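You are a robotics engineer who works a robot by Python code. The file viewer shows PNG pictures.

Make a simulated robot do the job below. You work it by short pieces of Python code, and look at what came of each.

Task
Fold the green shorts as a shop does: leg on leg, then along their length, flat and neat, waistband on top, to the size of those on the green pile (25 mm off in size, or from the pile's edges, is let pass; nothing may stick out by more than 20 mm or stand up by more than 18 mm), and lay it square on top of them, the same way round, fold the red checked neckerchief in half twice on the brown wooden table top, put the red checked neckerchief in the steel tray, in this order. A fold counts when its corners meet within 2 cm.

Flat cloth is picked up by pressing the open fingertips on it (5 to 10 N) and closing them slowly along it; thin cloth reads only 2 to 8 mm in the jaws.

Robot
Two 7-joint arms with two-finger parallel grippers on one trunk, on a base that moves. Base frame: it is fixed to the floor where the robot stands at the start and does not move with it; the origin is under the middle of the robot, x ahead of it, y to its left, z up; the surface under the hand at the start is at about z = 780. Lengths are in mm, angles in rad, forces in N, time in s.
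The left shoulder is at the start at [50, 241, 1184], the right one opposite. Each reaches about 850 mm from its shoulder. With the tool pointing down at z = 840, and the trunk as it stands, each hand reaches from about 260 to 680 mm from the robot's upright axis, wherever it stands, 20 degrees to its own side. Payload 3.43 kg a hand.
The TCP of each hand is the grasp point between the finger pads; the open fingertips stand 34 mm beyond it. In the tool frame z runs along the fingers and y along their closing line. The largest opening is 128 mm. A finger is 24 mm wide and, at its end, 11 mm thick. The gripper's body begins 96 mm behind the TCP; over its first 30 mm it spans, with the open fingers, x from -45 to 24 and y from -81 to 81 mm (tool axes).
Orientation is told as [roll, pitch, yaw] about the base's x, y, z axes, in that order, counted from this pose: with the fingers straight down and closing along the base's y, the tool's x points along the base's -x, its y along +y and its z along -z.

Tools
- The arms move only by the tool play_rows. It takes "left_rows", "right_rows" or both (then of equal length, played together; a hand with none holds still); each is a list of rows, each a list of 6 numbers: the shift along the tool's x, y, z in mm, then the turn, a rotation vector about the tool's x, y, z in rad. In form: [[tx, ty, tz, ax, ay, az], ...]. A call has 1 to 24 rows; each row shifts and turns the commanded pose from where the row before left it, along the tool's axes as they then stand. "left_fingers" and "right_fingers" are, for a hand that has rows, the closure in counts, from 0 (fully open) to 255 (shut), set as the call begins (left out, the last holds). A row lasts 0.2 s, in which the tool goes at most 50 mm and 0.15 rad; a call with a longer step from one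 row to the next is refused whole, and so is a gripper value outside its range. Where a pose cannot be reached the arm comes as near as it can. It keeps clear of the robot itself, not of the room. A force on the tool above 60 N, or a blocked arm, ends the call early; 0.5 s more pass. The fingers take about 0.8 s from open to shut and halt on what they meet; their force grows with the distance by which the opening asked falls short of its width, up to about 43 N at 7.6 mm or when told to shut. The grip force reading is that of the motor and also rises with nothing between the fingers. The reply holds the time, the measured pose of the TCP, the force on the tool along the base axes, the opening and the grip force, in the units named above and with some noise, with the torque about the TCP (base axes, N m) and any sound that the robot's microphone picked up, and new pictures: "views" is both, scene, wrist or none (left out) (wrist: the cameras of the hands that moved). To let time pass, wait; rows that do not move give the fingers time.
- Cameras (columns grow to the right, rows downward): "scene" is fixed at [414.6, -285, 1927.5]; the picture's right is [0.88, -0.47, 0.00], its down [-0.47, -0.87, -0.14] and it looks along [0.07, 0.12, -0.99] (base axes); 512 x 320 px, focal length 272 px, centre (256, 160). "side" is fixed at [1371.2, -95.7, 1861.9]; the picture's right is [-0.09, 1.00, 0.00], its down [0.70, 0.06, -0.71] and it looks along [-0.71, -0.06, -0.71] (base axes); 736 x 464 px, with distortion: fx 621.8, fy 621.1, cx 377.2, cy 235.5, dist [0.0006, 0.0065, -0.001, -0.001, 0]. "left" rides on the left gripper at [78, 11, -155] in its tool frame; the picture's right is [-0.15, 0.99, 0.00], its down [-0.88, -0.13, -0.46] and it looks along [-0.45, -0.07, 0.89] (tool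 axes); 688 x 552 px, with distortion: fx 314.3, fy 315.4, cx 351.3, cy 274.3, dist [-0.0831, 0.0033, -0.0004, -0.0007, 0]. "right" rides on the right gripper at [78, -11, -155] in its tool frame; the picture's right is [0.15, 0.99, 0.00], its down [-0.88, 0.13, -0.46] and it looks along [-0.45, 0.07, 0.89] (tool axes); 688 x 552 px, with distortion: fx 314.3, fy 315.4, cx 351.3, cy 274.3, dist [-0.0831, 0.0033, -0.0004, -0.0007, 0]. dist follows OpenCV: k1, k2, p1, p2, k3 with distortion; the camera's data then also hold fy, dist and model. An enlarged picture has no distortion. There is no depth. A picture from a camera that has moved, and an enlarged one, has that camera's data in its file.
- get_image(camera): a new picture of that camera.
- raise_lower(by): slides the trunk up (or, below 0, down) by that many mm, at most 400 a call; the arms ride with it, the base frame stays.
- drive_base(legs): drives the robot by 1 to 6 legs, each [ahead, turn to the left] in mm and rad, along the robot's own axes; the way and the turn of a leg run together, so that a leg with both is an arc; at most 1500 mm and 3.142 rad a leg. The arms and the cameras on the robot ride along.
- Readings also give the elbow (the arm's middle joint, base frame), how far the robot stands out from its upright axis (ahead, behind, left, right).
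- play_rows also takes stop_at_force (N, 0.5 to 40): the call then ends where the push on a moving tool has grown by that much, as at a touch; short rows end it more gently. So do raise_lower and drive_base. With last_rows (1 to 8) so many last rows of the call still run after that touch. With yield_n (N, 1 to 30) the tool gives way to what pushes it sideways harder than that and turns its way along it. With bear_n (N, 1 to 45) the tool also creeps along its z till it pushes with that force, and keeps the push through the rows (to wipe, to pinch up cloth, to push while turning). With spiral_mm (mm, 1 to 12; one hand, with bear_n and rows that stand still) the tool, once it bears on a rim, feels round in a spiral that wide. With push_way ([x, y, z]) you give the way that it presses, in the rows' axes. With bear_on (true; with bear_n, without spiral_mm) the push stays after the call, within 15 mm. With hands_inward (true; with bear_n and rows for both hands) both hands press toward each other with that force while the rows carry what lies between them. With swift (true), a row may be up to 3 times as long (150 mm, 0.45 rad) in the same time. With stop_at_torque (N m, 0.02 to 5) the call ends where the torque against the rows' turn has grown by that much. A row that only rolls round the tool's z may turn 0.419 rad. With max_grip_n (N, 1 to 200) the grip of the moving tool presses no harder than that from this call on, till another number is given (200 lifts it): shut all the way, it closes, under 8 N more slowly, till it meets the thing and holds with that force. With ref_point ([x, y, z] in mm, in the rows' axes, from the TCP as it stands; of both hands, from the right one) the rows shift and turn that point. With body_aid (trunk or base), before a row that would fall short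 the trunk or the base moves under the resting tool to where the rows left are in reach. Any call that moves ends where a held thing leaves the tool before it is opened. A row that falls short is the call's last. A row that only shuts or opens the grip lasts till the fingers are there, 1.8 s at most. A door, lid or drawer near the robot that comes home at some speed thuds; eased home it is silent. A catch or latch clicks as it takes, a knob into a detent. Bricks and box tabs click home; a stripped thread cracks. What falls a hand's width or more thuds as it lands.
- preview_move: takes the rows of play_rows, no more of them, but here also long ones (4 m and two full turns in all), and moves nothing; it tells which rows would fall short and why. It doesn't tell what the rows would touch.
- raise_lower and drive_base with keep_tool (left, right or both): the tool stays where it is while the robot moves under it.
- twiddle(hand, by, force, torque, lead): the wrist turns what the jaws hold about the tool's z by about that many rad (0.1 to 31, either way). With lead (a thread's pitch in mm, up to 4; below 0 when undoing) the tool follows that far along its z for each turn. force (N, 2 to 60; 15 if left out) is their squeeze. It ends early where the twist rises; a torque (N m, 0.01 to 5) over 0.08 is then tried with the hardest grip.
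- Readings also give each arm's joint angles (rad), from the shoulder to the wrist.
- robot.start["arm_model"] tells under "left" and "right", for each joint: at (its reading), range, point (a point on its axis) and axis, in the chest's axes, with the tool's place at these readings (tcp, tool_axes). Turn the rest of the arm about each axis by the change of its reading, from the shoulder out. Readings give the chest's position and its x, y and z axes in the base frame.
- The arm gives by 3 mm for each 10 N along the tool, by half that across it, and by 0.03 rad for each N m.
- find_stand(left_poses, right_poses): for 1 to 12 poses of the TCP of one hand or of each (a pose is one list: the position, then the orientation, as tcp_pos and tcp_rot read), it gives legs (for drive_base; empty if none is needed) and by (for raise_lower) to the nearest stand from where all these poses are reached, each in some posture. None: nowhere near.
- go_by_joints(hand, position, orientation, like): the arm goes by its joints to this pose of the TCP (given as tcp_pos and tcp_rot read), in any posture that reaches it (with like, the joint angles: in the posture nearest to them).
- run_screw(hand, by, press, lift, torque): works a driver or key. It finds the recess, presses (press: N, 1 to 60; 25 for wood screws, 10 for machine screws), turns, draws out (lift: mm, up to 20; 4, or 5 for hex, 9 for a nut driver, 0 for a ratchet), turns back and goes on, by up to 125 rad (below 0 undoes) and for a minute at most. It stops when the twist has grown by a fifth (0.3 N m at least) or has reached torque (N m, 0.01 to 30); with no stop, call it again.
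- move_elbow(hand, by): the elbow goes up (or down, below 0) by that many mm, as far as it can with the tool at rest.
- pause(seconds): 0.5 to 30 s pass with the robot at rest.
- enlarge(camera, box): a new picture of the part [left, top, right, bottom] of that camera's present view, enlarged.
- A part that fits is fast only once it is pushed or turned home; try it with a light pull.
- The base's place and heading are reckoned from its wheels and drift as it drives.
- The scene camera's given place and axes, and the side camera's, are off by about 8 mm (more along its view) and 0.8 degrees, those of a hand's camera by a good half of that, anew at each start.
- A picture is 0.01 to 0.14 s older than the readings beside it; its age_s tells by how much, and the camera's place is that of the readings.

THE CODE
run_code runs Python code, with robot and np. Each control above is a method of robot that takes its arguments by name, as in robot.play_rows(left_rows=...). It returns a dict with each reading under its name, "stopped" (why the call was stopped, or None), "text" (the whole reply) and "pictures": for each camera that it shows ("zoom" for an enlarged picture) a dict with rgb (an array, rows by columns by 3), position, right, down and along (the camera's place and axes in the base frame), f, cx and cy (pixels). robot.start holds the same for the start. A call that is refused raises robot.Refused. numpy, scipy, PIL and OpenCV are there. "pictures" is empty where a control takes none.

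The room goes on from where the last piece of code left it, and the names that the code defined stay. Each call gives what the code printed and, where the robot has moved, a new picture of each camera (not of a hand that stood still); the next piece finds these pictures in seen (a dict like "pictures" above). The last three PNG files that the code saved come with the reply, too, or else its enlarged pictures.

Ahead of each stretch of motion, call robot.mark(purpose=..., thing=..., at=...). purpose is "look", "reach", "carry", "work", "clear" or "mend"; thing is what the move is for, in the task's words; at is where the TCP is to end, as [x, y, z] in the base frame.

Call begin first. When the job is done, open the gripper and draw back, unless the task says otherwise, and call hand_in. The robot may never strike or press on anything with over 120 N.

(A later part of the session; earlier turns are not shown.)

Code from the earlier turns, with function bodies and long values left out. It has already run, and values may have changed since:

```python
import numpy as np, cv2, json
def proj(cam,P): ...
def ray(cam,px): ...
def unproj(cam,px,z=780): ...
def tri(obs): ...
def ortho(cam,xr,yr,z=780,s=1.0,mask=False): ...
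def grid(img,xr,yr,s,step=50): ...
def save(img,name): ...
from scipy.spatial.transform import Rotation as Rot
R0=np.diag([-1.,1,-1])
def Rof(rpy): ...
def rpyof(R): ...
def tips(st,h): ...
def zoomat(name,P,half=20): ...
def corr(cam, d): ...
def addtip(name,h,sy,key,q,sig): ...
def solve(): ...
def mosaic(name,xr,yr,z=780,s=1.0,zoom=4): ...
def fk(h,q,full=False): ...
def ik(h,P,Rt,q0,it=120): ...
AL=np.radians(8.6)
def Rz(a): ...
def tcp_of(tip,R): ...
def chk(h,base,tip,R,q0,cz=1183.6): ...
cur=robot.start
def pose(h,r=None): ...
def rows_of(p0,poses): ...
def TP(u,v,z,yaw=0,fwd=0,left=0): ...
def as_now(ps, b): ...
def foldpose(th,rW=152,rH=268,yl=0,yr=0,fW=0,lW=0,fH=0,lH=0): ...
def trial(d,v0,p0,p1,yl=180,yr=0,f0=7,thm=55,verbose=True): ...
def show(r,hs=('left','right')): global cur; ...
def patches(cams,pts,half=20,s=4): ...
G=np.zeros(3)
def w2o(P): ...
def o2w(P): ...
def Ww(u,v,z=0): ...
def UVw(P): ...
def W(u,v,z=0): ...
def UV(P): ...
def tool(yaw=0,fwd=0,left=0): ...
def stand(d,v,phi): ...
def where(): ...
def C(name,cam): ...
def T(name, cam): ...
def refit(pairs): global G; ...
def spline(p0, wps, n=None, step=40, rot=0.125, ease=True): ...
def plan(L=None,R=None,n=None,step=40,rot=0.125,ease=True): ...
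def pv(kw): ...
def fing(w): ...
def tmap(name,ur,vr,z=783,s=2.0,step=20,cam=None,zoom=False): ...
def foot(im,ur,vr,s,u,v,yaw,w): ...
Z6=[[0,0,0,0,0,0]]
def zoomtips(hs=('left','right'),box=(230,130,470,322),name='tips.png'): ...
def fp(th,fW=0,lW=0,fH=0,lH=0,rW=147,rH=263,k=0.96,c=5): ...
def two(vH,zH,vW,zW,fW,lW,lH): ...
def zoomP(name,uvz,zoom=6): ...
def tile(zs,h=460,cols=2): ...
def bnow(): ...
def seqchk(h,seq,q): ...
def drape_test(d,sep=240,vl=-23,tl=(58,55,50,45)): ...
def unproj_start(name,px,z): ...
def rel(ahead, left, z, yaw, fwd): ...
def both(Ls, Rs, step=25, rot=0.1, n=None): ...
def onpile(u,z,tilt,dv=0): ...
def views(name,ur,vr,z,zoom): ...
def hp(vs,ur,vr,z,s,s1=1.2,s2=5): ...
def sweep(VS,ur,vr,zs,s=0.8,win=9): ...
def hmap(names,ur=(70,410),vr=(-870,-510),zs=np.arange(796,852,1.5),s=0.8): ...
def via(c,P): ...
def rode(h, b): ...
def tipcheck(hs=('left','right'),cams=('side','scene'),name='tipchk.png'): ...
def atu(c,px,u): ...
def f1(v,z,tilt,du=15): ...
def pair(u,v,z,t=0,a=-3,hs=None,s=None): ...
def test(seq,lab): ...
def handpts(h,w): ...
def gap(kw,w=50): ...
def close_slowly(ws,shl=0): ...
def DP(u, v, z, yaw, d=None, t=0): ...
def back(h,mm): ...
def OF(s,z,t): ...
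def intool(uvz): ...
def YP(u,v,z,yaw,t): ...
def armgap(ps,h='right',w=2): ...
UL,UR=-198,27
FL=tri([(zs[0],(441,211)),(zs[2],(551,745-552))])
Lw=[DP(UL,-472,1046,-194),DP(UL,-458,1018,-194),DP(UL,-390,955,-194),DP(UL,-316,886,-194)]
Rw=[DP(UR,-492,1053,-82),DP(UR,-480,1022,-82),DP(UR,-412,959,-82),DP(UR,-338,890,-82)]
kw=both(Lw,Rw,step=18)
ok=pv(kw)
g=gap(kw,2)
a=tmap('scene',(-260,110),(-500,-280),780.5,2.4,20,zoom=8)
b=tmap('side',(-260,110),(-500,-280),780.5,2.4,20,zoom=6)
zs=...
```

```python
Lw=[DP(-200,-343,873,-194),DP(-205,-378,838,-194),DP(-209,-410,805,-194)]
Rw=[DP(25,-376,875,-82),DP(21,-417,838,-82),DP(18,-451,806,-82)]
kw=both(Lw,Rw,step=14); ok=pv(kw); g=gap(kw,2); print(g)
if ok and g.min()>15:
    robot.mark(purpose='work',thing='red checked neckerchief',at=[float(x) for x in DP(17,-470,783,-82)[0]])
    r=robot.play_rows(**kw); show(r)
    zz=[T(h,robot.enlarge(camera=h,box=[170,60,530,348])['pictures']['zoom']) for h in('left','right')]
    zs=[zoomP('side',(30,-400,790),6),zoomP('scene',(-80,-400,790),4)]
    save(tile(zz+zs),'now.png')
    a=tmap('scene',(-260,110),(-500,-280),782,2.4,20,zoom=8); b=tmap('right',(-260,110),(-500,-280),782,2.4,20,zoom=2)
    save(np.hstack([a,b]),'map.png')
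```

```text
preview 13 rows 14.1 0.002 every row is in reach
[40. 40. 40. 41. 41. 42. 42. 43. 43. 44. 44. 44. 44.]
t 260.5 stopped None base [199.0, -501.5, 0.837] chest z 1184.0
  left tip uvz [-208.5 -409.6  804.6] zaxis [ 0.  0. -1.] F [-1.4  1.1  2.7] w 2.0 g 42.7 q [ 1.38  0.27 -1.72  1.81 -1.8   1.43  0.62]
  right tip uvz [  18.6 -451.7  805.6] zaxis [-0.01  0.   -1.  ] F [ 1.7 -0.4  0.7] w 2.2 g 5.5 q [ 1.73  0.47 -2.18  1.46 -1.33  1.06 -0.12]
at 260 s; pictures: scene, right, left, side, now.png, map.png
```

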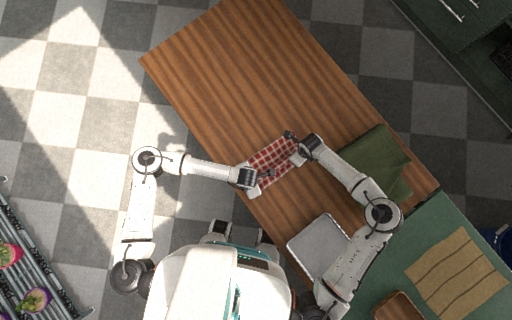

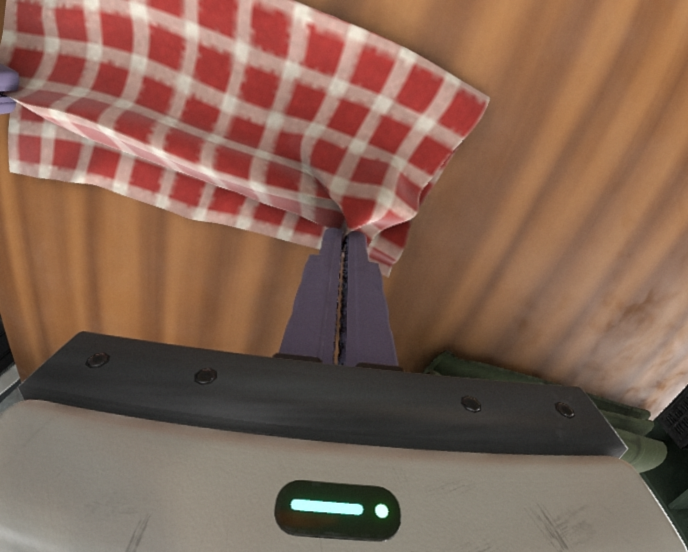

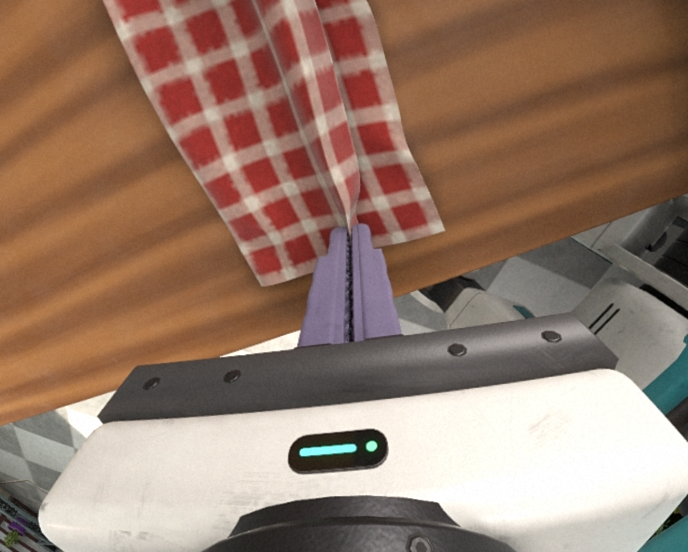

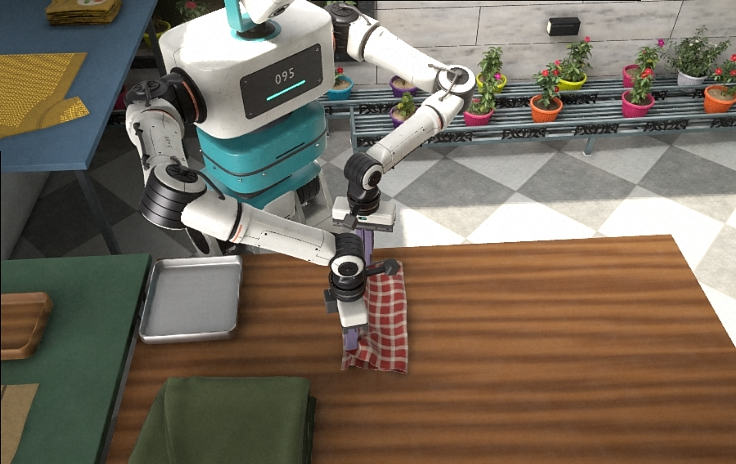

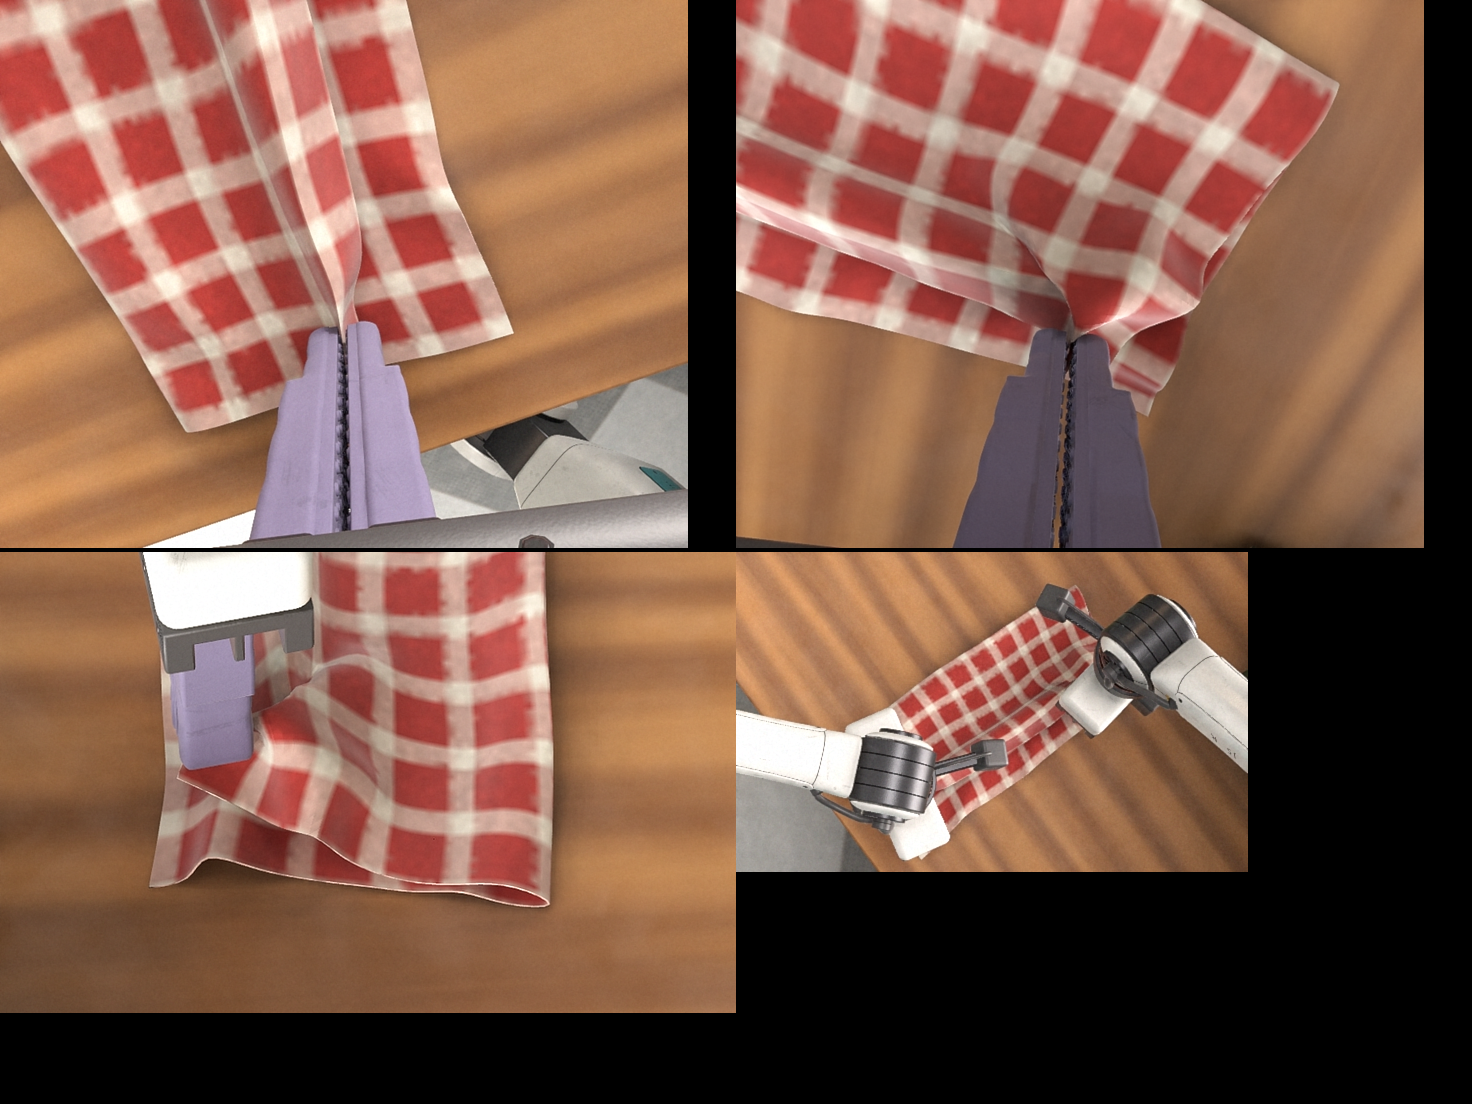

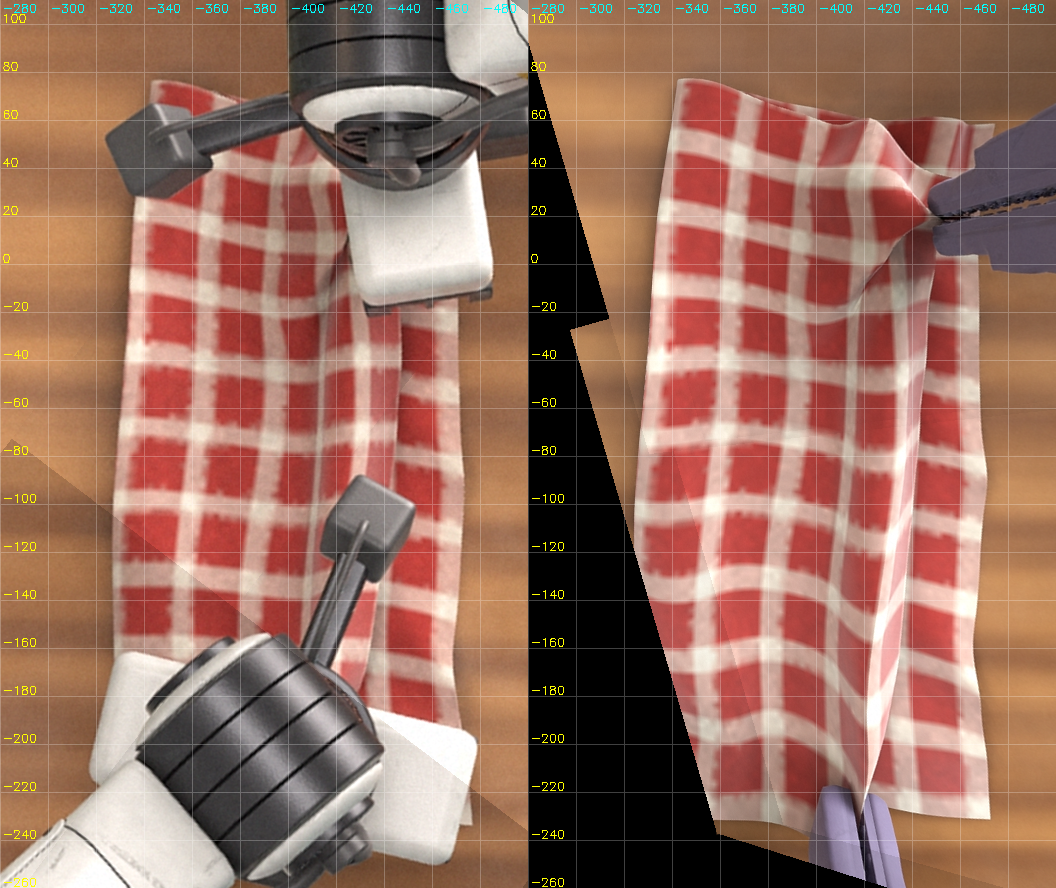

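```python
zs=[T('right',robot.enlarge(camera='right',box=[0,40,150,160])['pictures']['zoom']),T('left',robot.enlarge(camera='left',box=[290,160,420,264])['pictures']['zoom']),zoomP('side',(-208,-420,795),10),zoomP('side',(30,-455,795),12)]
save(tile(zs),'now.png')
print('Mn',unproj(zz[0],(187,432),784).round(1),'NL',unproj(zz[0],(513,333),780.5).round(1),'stripe',unproj(zz[0],(232,385),784).round(1),unproj(zz[0],(282,365),785).round(1))
```

```text
Mn [-224.1 -326.9  784. ] NL [-236.3 -474.8  780.5] stripe [-211.3 -356.6  784. ] [-210.8 -380.8  785. ]
at 260 s; pictures: now.png
```

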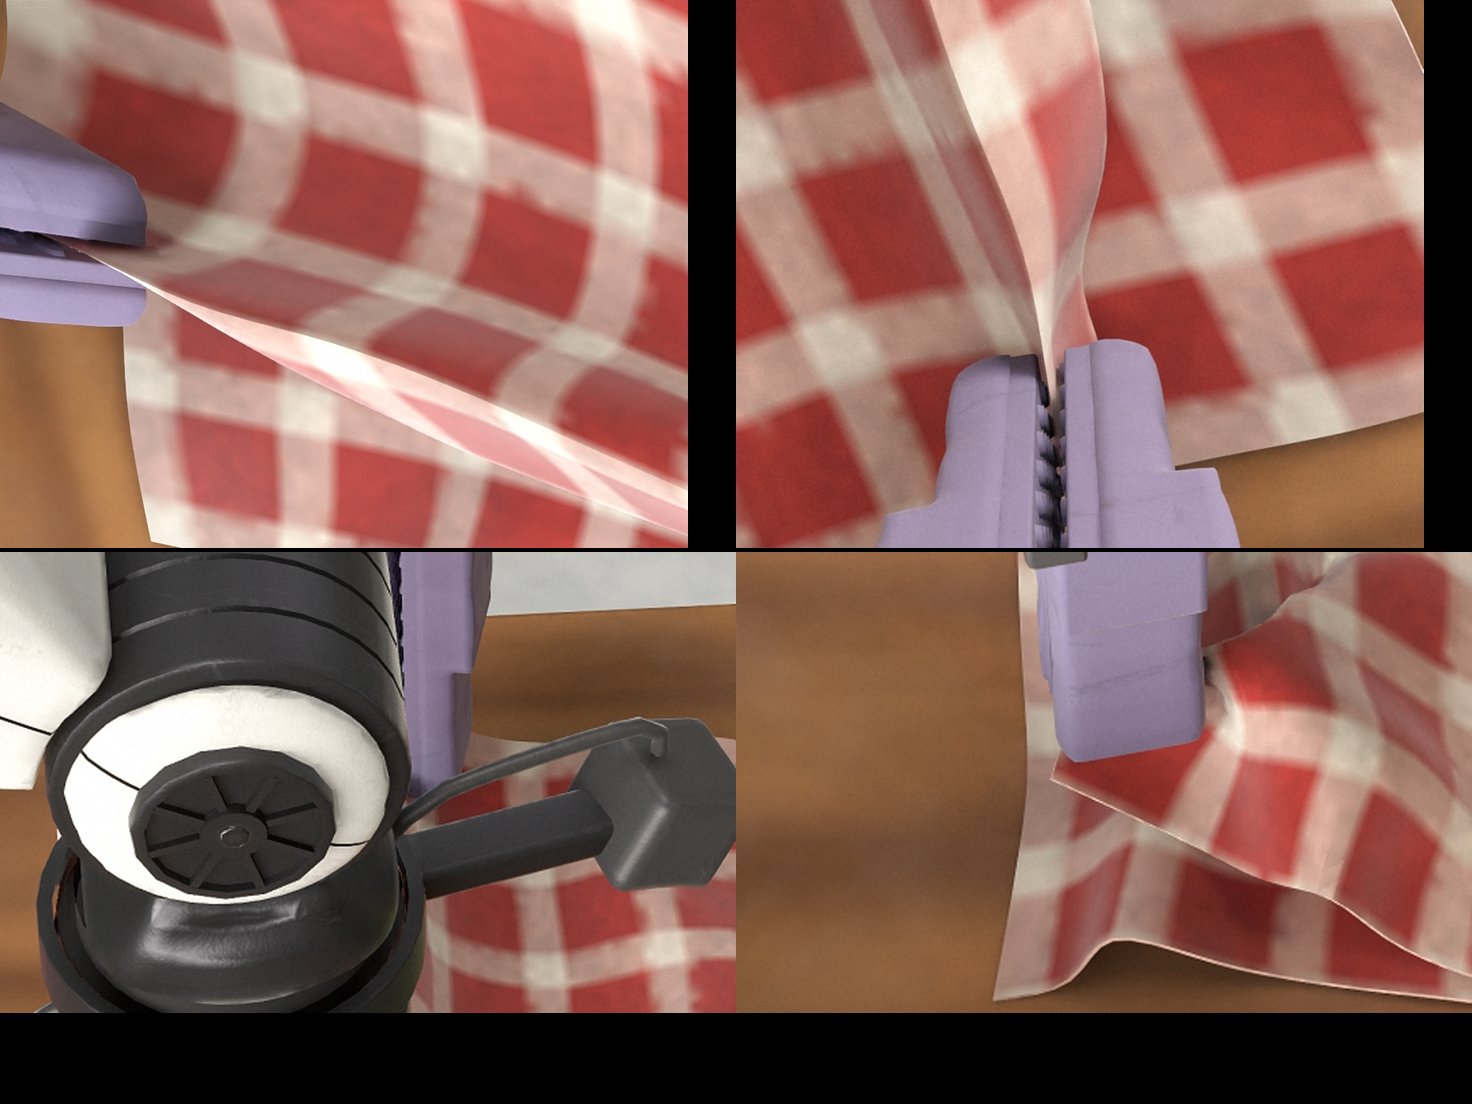

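```python
Lw=[DP(-210.5,-422,793,-194),DP(-211.5,-423,783.5,-194)]
Rw=[DP(17,-470,793,-82),DP(16,-475,783.5,-82)]
kw=both(Lw,Rw,step=8); ok=pv(kw)
r=robot.play_rows(**kw); show(r)
r=robot.play_rows(left_rows=Z6*3,right_rows=Z6*3,bear_n=5); show(r)
w0=2
for w in(13,23,33,42):
    row=[[0,(w-w0)/2,0,0,0,0]]; w0=w
    r=robot.play_rows(left_rows=row,right_rows=row,left_fingers=fing(w),right_fingers=fing(w),bear_n=5)
show(r)
zz=[T(h,robot.enlarge(camera=h,box=[200,90,500,330])['pictures']['zoom']) for h in('left','right')]
zs=[zoomP('side',(30,-420,790),7),zoomP('scene',(-80,-400,790),4)]
save(tile(zz+zs),'now.png')
```

```text
preview 5 rows 7.9 0.003 every row is in reach
t 261.9 stopped None base [199.0, -501.5, 0.837] chest z 1186.1
  left tip uvz [-211.4 -423.7  784.3] zaxis [ 0.  0. -1.] F [-1.8 -2.8  1.4] w 2.0 g 43.1 q [ 1.34  0.24 -1.75  1.8  -1.85  1.4   0.65]
  right tip uvz [  16.5 -474.2  784. ] zaxis [ 0.  0. -1.] F [ 0.4 -0.9  0.7] w 2.2 g 6.0 q [ 1.68  0.53 -2.16  1.53 -1.45  1.04 -0.06]
t 262.9 stopped None base [199.0, -501.5, 0.837] chest z 1186.1
  left tip uvz [-211.3 -423.6  782.5] zaxis [ 0.  0. -1.] F [-1.2 -3.7  1.4] w 2.0 g 43.0 q [ 1.33  0.23 -1.76  1.79 -1.85  1.4   0.65]
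  right tip uvz [  16.2 -473.9  781.7] zaxis [ 0.  0. -1.] F [1.2 1.2 5.2] w 2.2 g 6.2 q [ 1.67  0.53 -2.16  1.53 -1.45  1.03 -0.06]
t 266.1 stopped None base [199.0, -501.5, 0.837] chest z 1186.1
  left tip uvz [-215.8 -442.9  781.6] zaxis [ 0.01  0.   -1.  ] F [0.2 0.8 5.1] w 41.6 g 0.1 q [ 1.32  0.2  -1.76  1.81 -1.87  1.4   0.7 ]
  right tip uvz [  34.2 -471.4  781.6] zaxis [ 0.  0. -1.] F [-2.4 -1.5  5.1] w 42.0 g 0.0 q [ 1.66  0.53 -2.15  1.46 -1.43  1.04 -0.14]
at 266 s; pictures: scene, right, left, side, now.png
```

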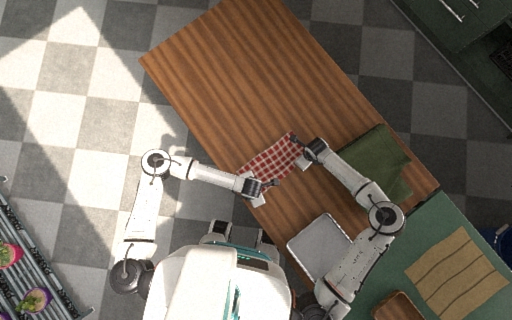

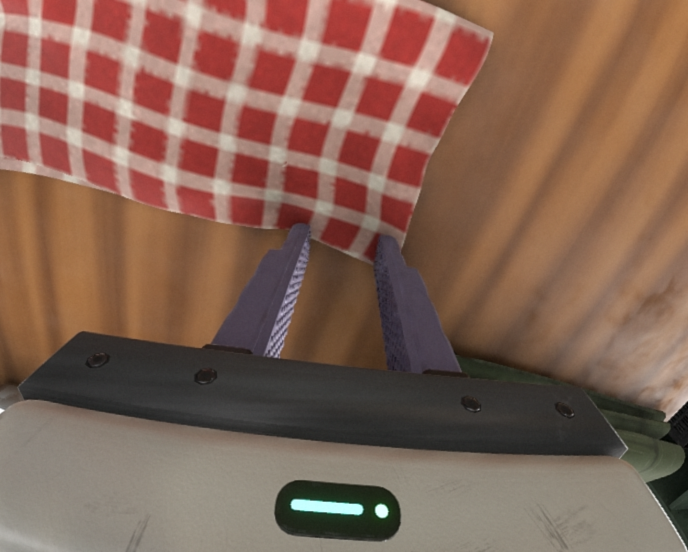

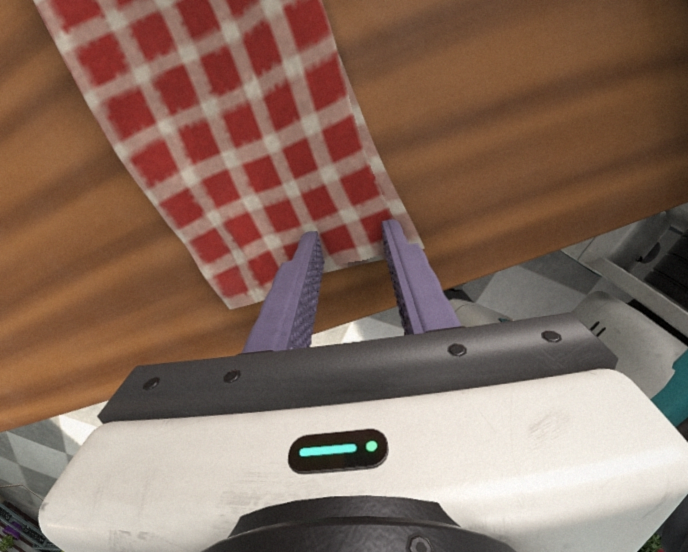

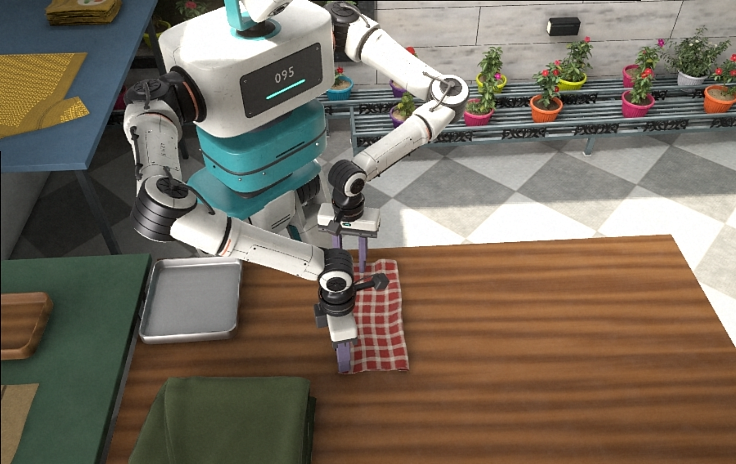

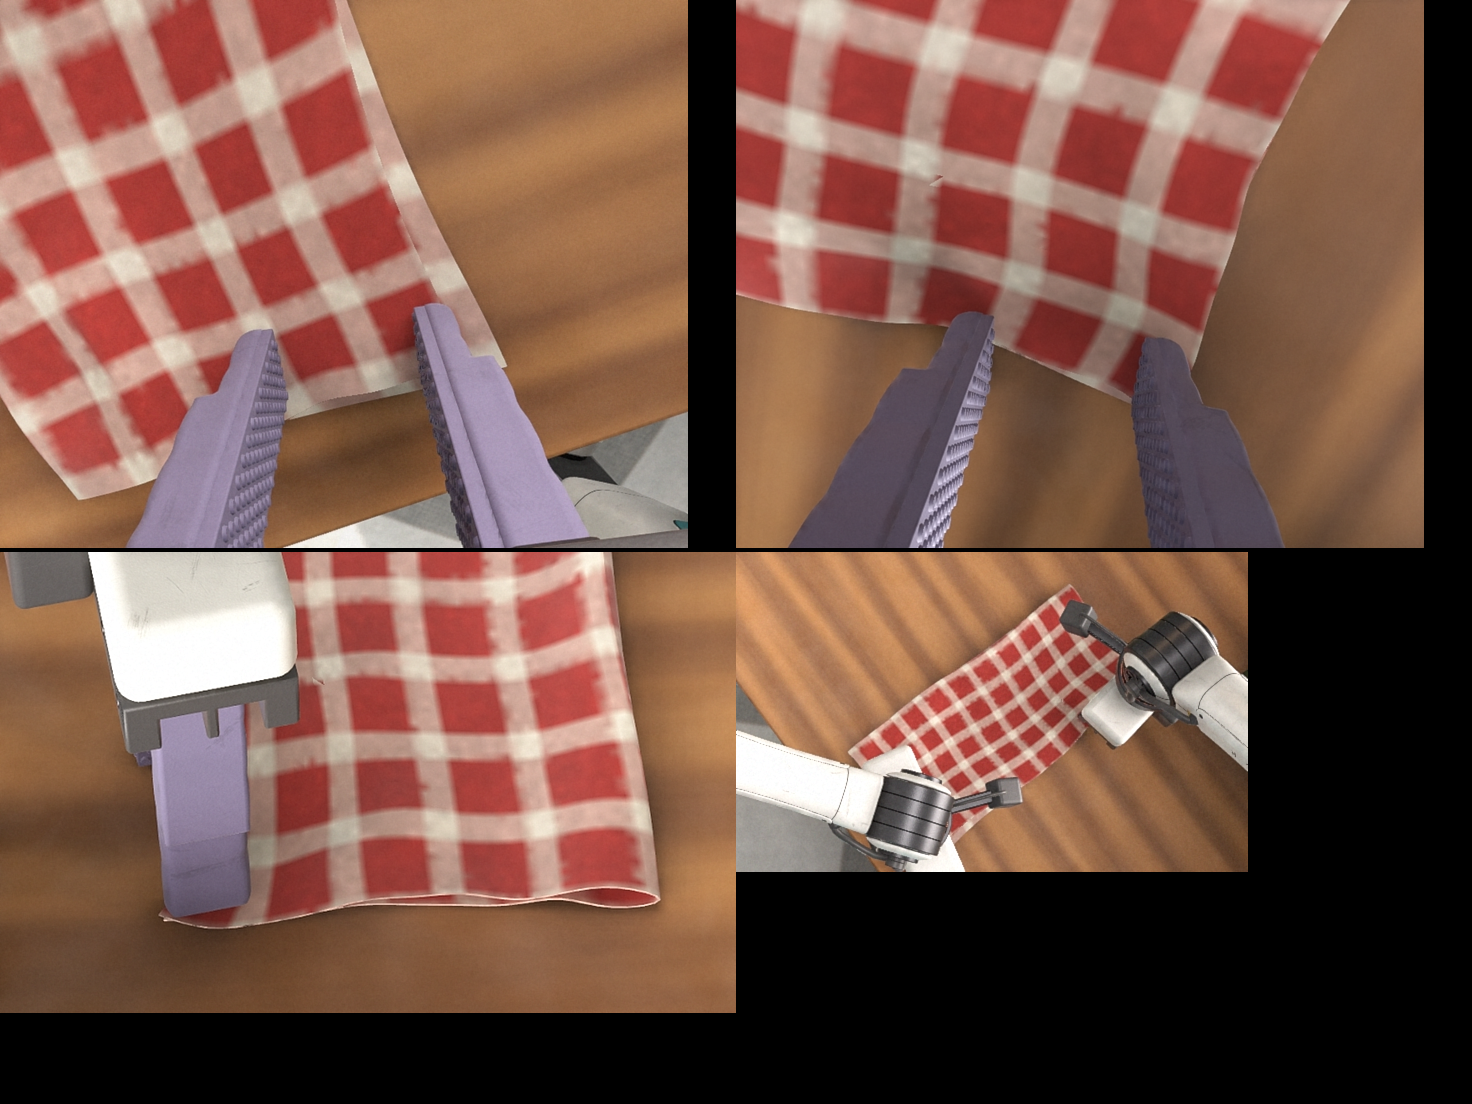

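```python
def pair2(u,v,z,t=0,a=0,hs=48,s=4):
    B=Rz(AL+G[2]+np.radians(a))@Rot.from_euler('y',-np.radians(t)).as_matrix(); out=[]
    for sg in(1,-1):
        R=B@Rot.from_euler('x',-sg*np.radians(s)).as_matrix()@Rz(np.radians(-90*sg))@R0
        out.append((tcp_of(W(u,v,z)+B@np.array([0,sg*hs,0]),R),R))
    return out
seq=[pair2(-81,-407,782),pair2(-81,-407,905,10),pair2(10,-407,905,25),pair2(-115,-407,790,45),pair2(-100,-407,782)]
q=np.array(cur['left_joint angles']); q[6]+=1.8; seqchk('left',[(bnow(),p[0]) for p in seq],q)
q=np.array(cur['right_joint angles']); q[6]-=2.6; seqchk('right',[(bnow(),p[1]) for p in seq],q)
A=pair2(-81,-407,825)
Lw=[DP(-216,-443,815,-194),DP(-205,-385,845,-150),DP(-150,-335,845,-105),A[0]]
Rw=[DP(34,-471,815,-82),DP(30,-475,845,-20),DP(-10,-478,845,50),A[1]]
kw=plan(L=Lw,R=Rw,n=24); pv(kw); print(gap(kw,70))
```

```text
left [ 1.34  0.02 -1.65  1.05 -1.67  1.36  1.91] 0 [ 514.  -20. -132.]
   left [ 1.52  0.21 -1.54  1.43 -1.65  1.39  2.08] 0 [478.  10. -13.]
   left [ 1.47  0.13 -1.53  1.29 -1.81  1.14  2.04] 0 [496.  -6. -34.]
   left [ 1.07  0.64 -1.69  1.95 -2.73  0.76  2.56] 0 [ 343.  125. -203.]
   left [ 1.4   0.08 -1.75  1.17 -1.59  1.3   1.97] 0 [ 499.   -8. -132.]
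   right [ 1.69  0.45 -2.16  1.77 -1.6   0.96 -2.7 ] 0 [ 427. -122. -132.]
   right [ 1.98  0.44 -2.08  1.96 -1.53  1.17 -2.56] 0 [392. -92. -13.]
   right [ 2.01  0.42 -2.21  1.91 -1.76  1.2  -2.53] 0 [ 410. -107.  -34.]
   right [ 1.65 -0.2  -2.35  1.88 -2.06  1.54 -1.79] 0 [ 256.   24. -203.]
   right [ 1.74  0.4  -2.22  1.81 -1.59  0.91 -2.63] 0 [ 413. -110. -132.]
preview 24 rows 31.5 0.152 every row is in reach
[66. 65. 66. 67. 68. 54. 42. 43. 51. 69. 72. 71. 84. 86. 69. 61. 51. 43. 33. 38. 39. 34. 28. 22.]
at 266 s; pictures: scene, side
```

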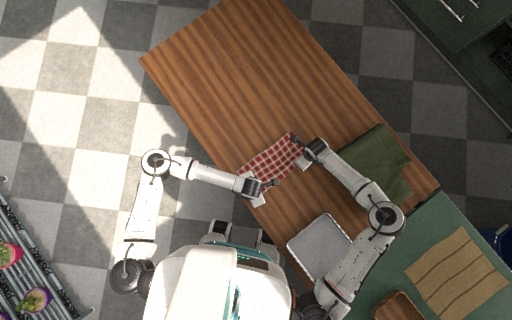

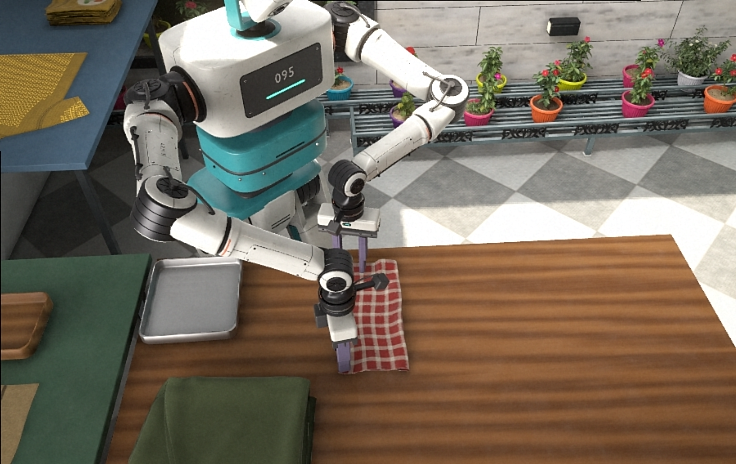

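```python
robot.mark(purpose='clear',thing='red checked neckerchief',at=[float(x) for x in DP(34,-471,815,-76)[0]])
r=robot.play_rows(**plan(L=[DP(-216,-443,795,-194),DP(-215,-438,818,-188)],R=[DP(34,-471,795,-82),DP(34,-471,818,-74)],n=4)); show(r)
Lw=[DP(-205,-385,845,-150),DP(-150,-335,845,-105),A[0]]
Rw=[DP(30,-475,845,-20),DP(-10,-478,845,50),A[1]]
kw=plan(L=Lw,R=Rw,n=24,ease=True); ok=pv(kw); g=gap(kw,70); print(g)
if ok and g.min()>15:
    robot.mark(purpose='reach',thing='red checked neckerchief',at=[float(x) for x in A[1][0]])
    r=robot.play_rows(**kw,left_fingers=fing(70),right_fingers=fing(70)); show(r)
    ims=[tmap(n,(-260,110),(-510,-300),782,2.0,20,zoom=z) for n,z in(('scene',8),('side',6),('left',2),('right',2))]
    save(np.hstack(ims),'map.png')
```

```text
t 267.4 stopped None base [199.0, -501.5, 0.837] chest z 1186.0
  left tip uvz [-216.  -437.7  816.5] zaxis [-0. -0. -1.] F [ 0.2 -1.5  1.8] w 41.8 g 0.0 q [ 1.37  0.23 -1.7   1.85 -1.8   1.46  0.8 ]
  right tip uvz [  36.4 -470.8  816.3] zaxis [ 0. -0. -1.] F [ 2.   0.5 -1.6] w 42.2 g 0.0 q [ 1.71  0.55 -2.12  1.49 -1.4   1.12 -0.27]
preview 24 rows 18.8 0.14 every row is in reach
[68. 69. 67. 58. 46. 43. 52. 58. 75. 70. 70. 82. 89. 72. 64. 54. 48. 36. 36. 37. 35. 34. 27. 22.]
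t 272.6 stopped None base [199.0, -501.5, 0.837] chest z 1184.6
  left tip uvz [ -80.6 -359.   824.8] zaxis [-0.01 -0.07 -1.  ] F [-1.8 -1.8  3.2] w 69.8 g 0.1 q [ 1.34  0.03 -1.51  1.11 -1.73  1.5   1.93]
  right tip uvz [ -81.6 -454.8  825.2] zaxis [ 0.01  0.06 -1.  ] F [ 3.2 -1.   0.3] w 70.2 g 0.1 q [ 1.69  0.53 -2.    1.84 -1.61  1.13 -2.7 ]
at 273 s; pictures: scene, right, left, side, map.png
```

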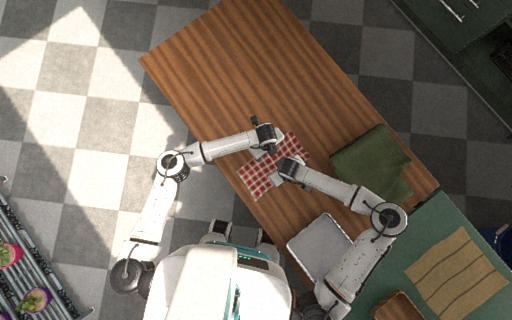

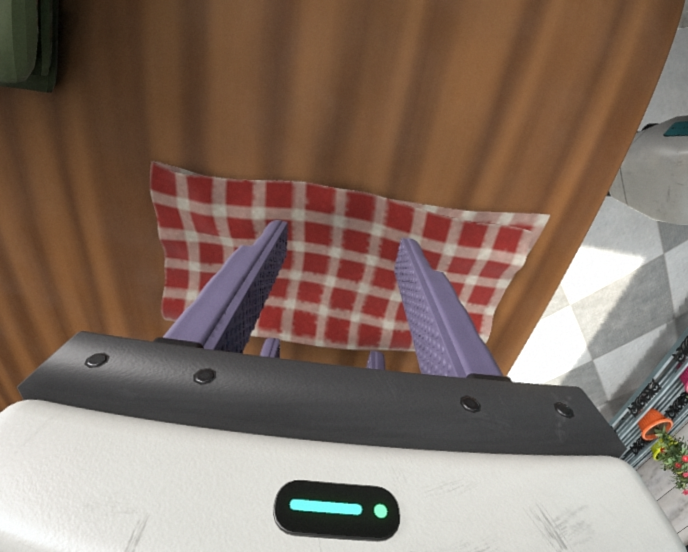

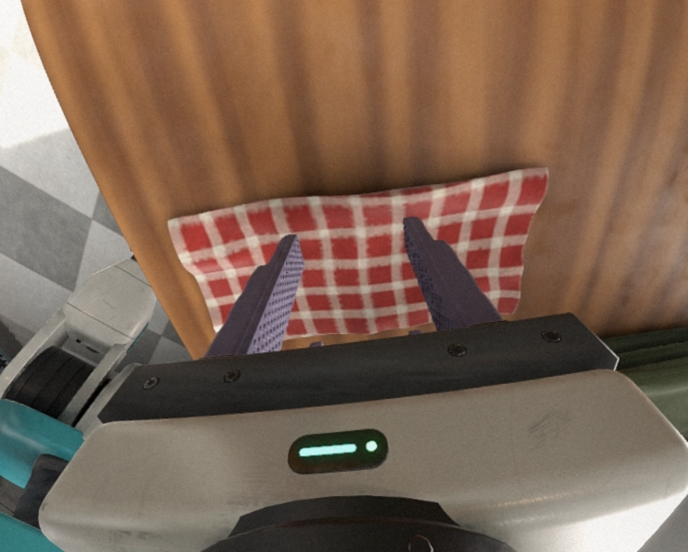

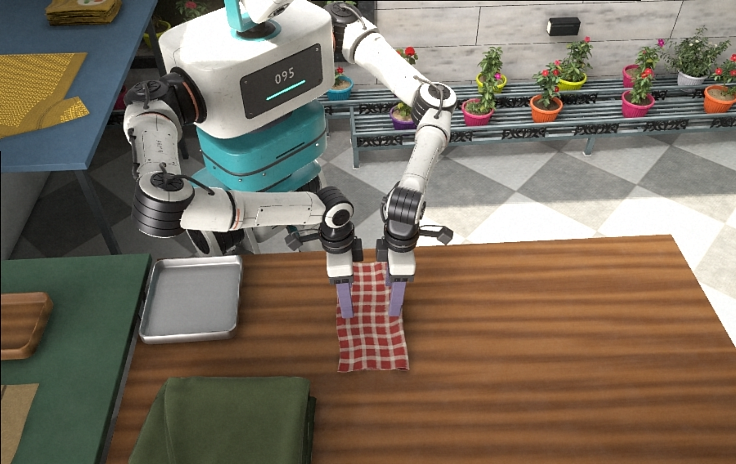

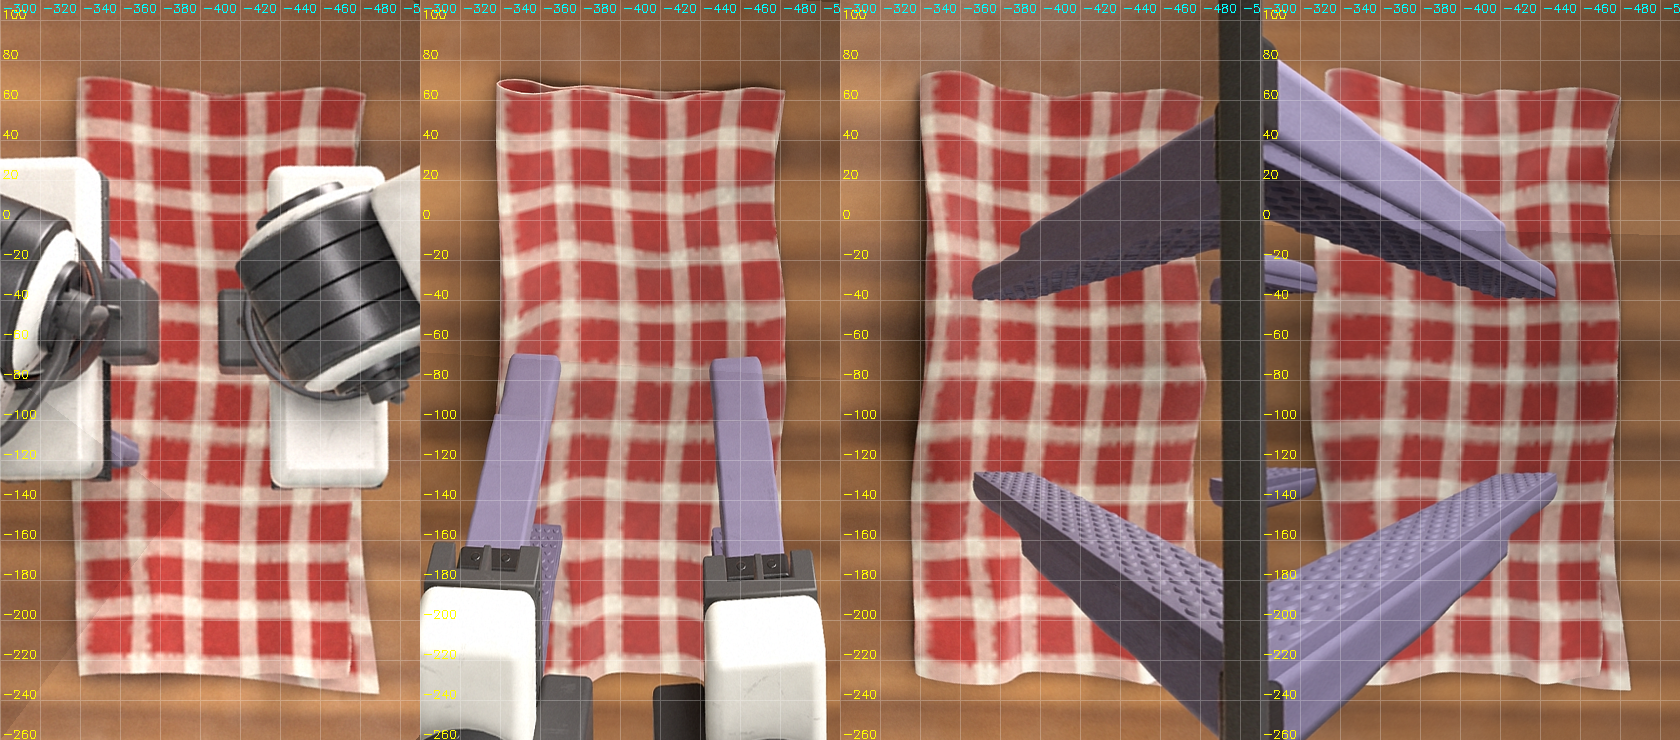

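```python
zs=[zoomP('scene',(-220,-460,782),12),zoomP('right',(-220,-460,782),5),zoomP('side',(55,-450,782),10),zoomP('right',(55,-460,782),5)]
zs[0]=zs[0]; save(tile(zs),'now.png')
```

```text
at 273 s; pictures: now.png
```

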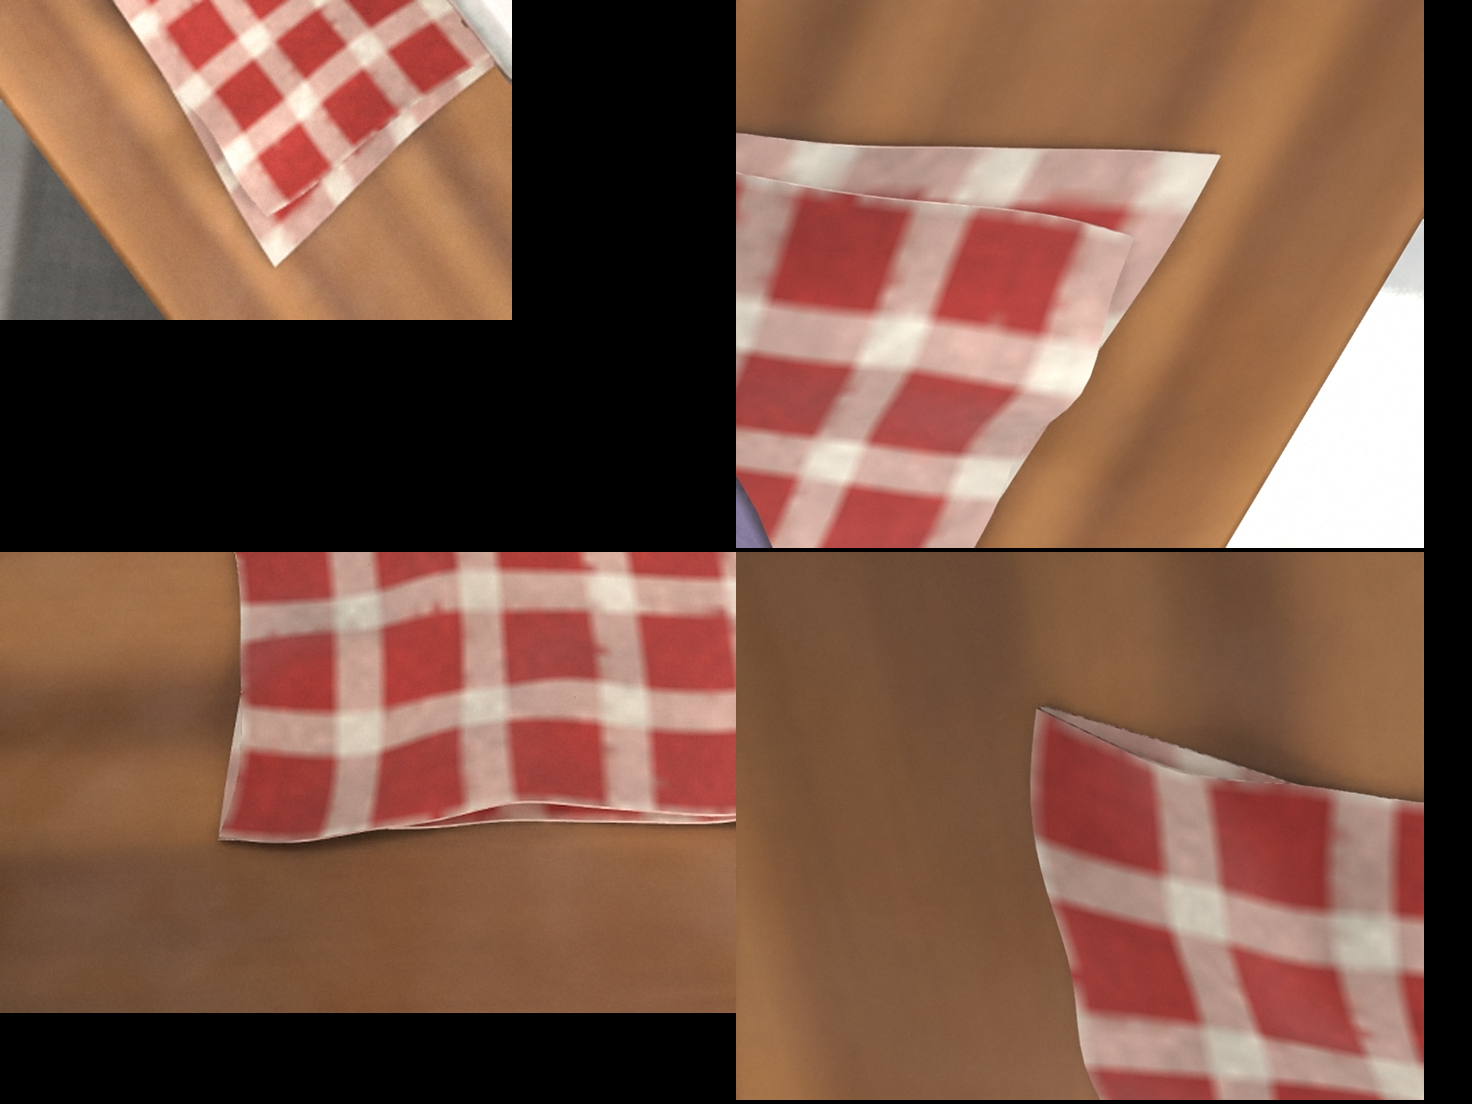

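```python
NR=tri([(zs[0],(270,215)),(zs[1],(1133-736,237))]); NL=tri([(zs[0],(275,266)),(zs[1],(1220-736,155))])
print('NR',NR.round(1),'NL',NL.round(1),np.linalg.norm((NR-NL)[:2]).round(1))
for n,c,a,b in(('scene',zs[0],(270,215),(275,266)),('right',zs[1],(1133-736,237),(1220-736,155))):
    A_=unproj(c,a,782); B_=unproj(c,b,780.5); print(n,A_.round(1),B_.round(1),np.linalg.norm(A_-B_).round(1))
print('FR',tri([(zs[2],(219,839-552)),(zs[3],(1037-736,707-552))]).round(1))
save(tmap('scene',(-250,-150),(-500,-320),782,5,10,zoom=10),'map.png')
```

```text
NR [-226.4 -472.2  784.5] NL [-235.7 -486.9  781.5] 17.4
scene [-227.3 -474.   782. ] [-236.4 -488.8  780.5] 17.4
right [-227.3 -469.6  782. ] [-235.7 -484.8  780.5] 17.4
FR [  63.4 -481.   780.5]
at 273 s; pictures: map.png
```

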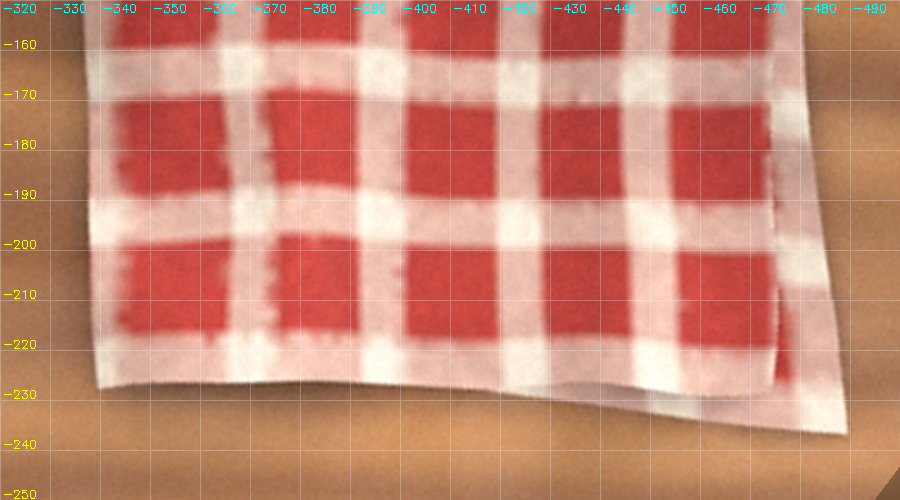

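```python
UC,VC,AA=-81.7,-408.5,-3.2
A=pair2(UC,VC,800,0,AA); B=pair2(UC,VC,783.3,0,AA)
kw=both([A[0],B[0]],[A[1],B[1]],step=12); ok=pv(kw); print(gap(kw,70))
robot.mark(purpose='reach',thing='red checked neckerchief',at=[float(x) for x in B[1][0]])
r=robot.play_rows(**kw)
r=robot.play_rows(left_rows=Z6*5,right_rows=Z6*5,bear_n=9); show(r)
zz=[]
for w in(61,52,43,34,25,18):
    r=robot.play_rows(left_rows=Z6,right_rows=Z6,left_fingers=fing(w),right_fingers=fing(w),bear_n=9)
    if w in(43,18): zz+=[T(h,robot.enlarge(camera=h,box=[240,130,460,306])['pictures']['zoom']) for h in('left','right')]
show(r)
save(tile(zz),'now.png')
```

```text
preview 5 rows 10.4 0.021 every row is in reach
[22. 22. 22. 22. 22.]
t 275.3 stopped None base [199.0, -501.5, 0.837] chest z 1183.3
  left tip uvz [ -78.7 -360.8  781.9] zaxis [-0.   -0.06 -1.  ] F [-3.1 -1.7  8. ] w 70.0 g 0.2 q [ 1.28  0.01 -1.55  1.05 -1.77  1.42  1.85]
  right tip uvz [ -84.4 -456.6  782.1] zaxis [ 0.    0.07 -1.  ] F [ 2.8 -1.3 10.8] w 70.2 g 0.0 q [ 1.61  0.5  -2.06  1.8  -1.68  1.05 -2.62]
t 281.6 stopped None base [199.0, -501.5, 0.837] chest z 1183.2
  left tip uvz [ -79.  -360.6  781.9] zaxis [-0.   -0.06 -1.  ] F [-2.5 -2.6  8. ] w 17.6 g 0.1 q [ 1.28  0.01 -1.55  1.05 -1.77  1.42  1.85]
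  right tip uvz [ -84.7 -455.3  782.2] zaxis [ 0.    0.08 -1.  ] F [ 0.5 -0.8  9.8] w 16.4 g 2.1 q [ 1.61  0.51 -2.06  1.81 -1.69  1.04 -2.62]
at 282 s; pictures: scene, right, left, side, now.png
```

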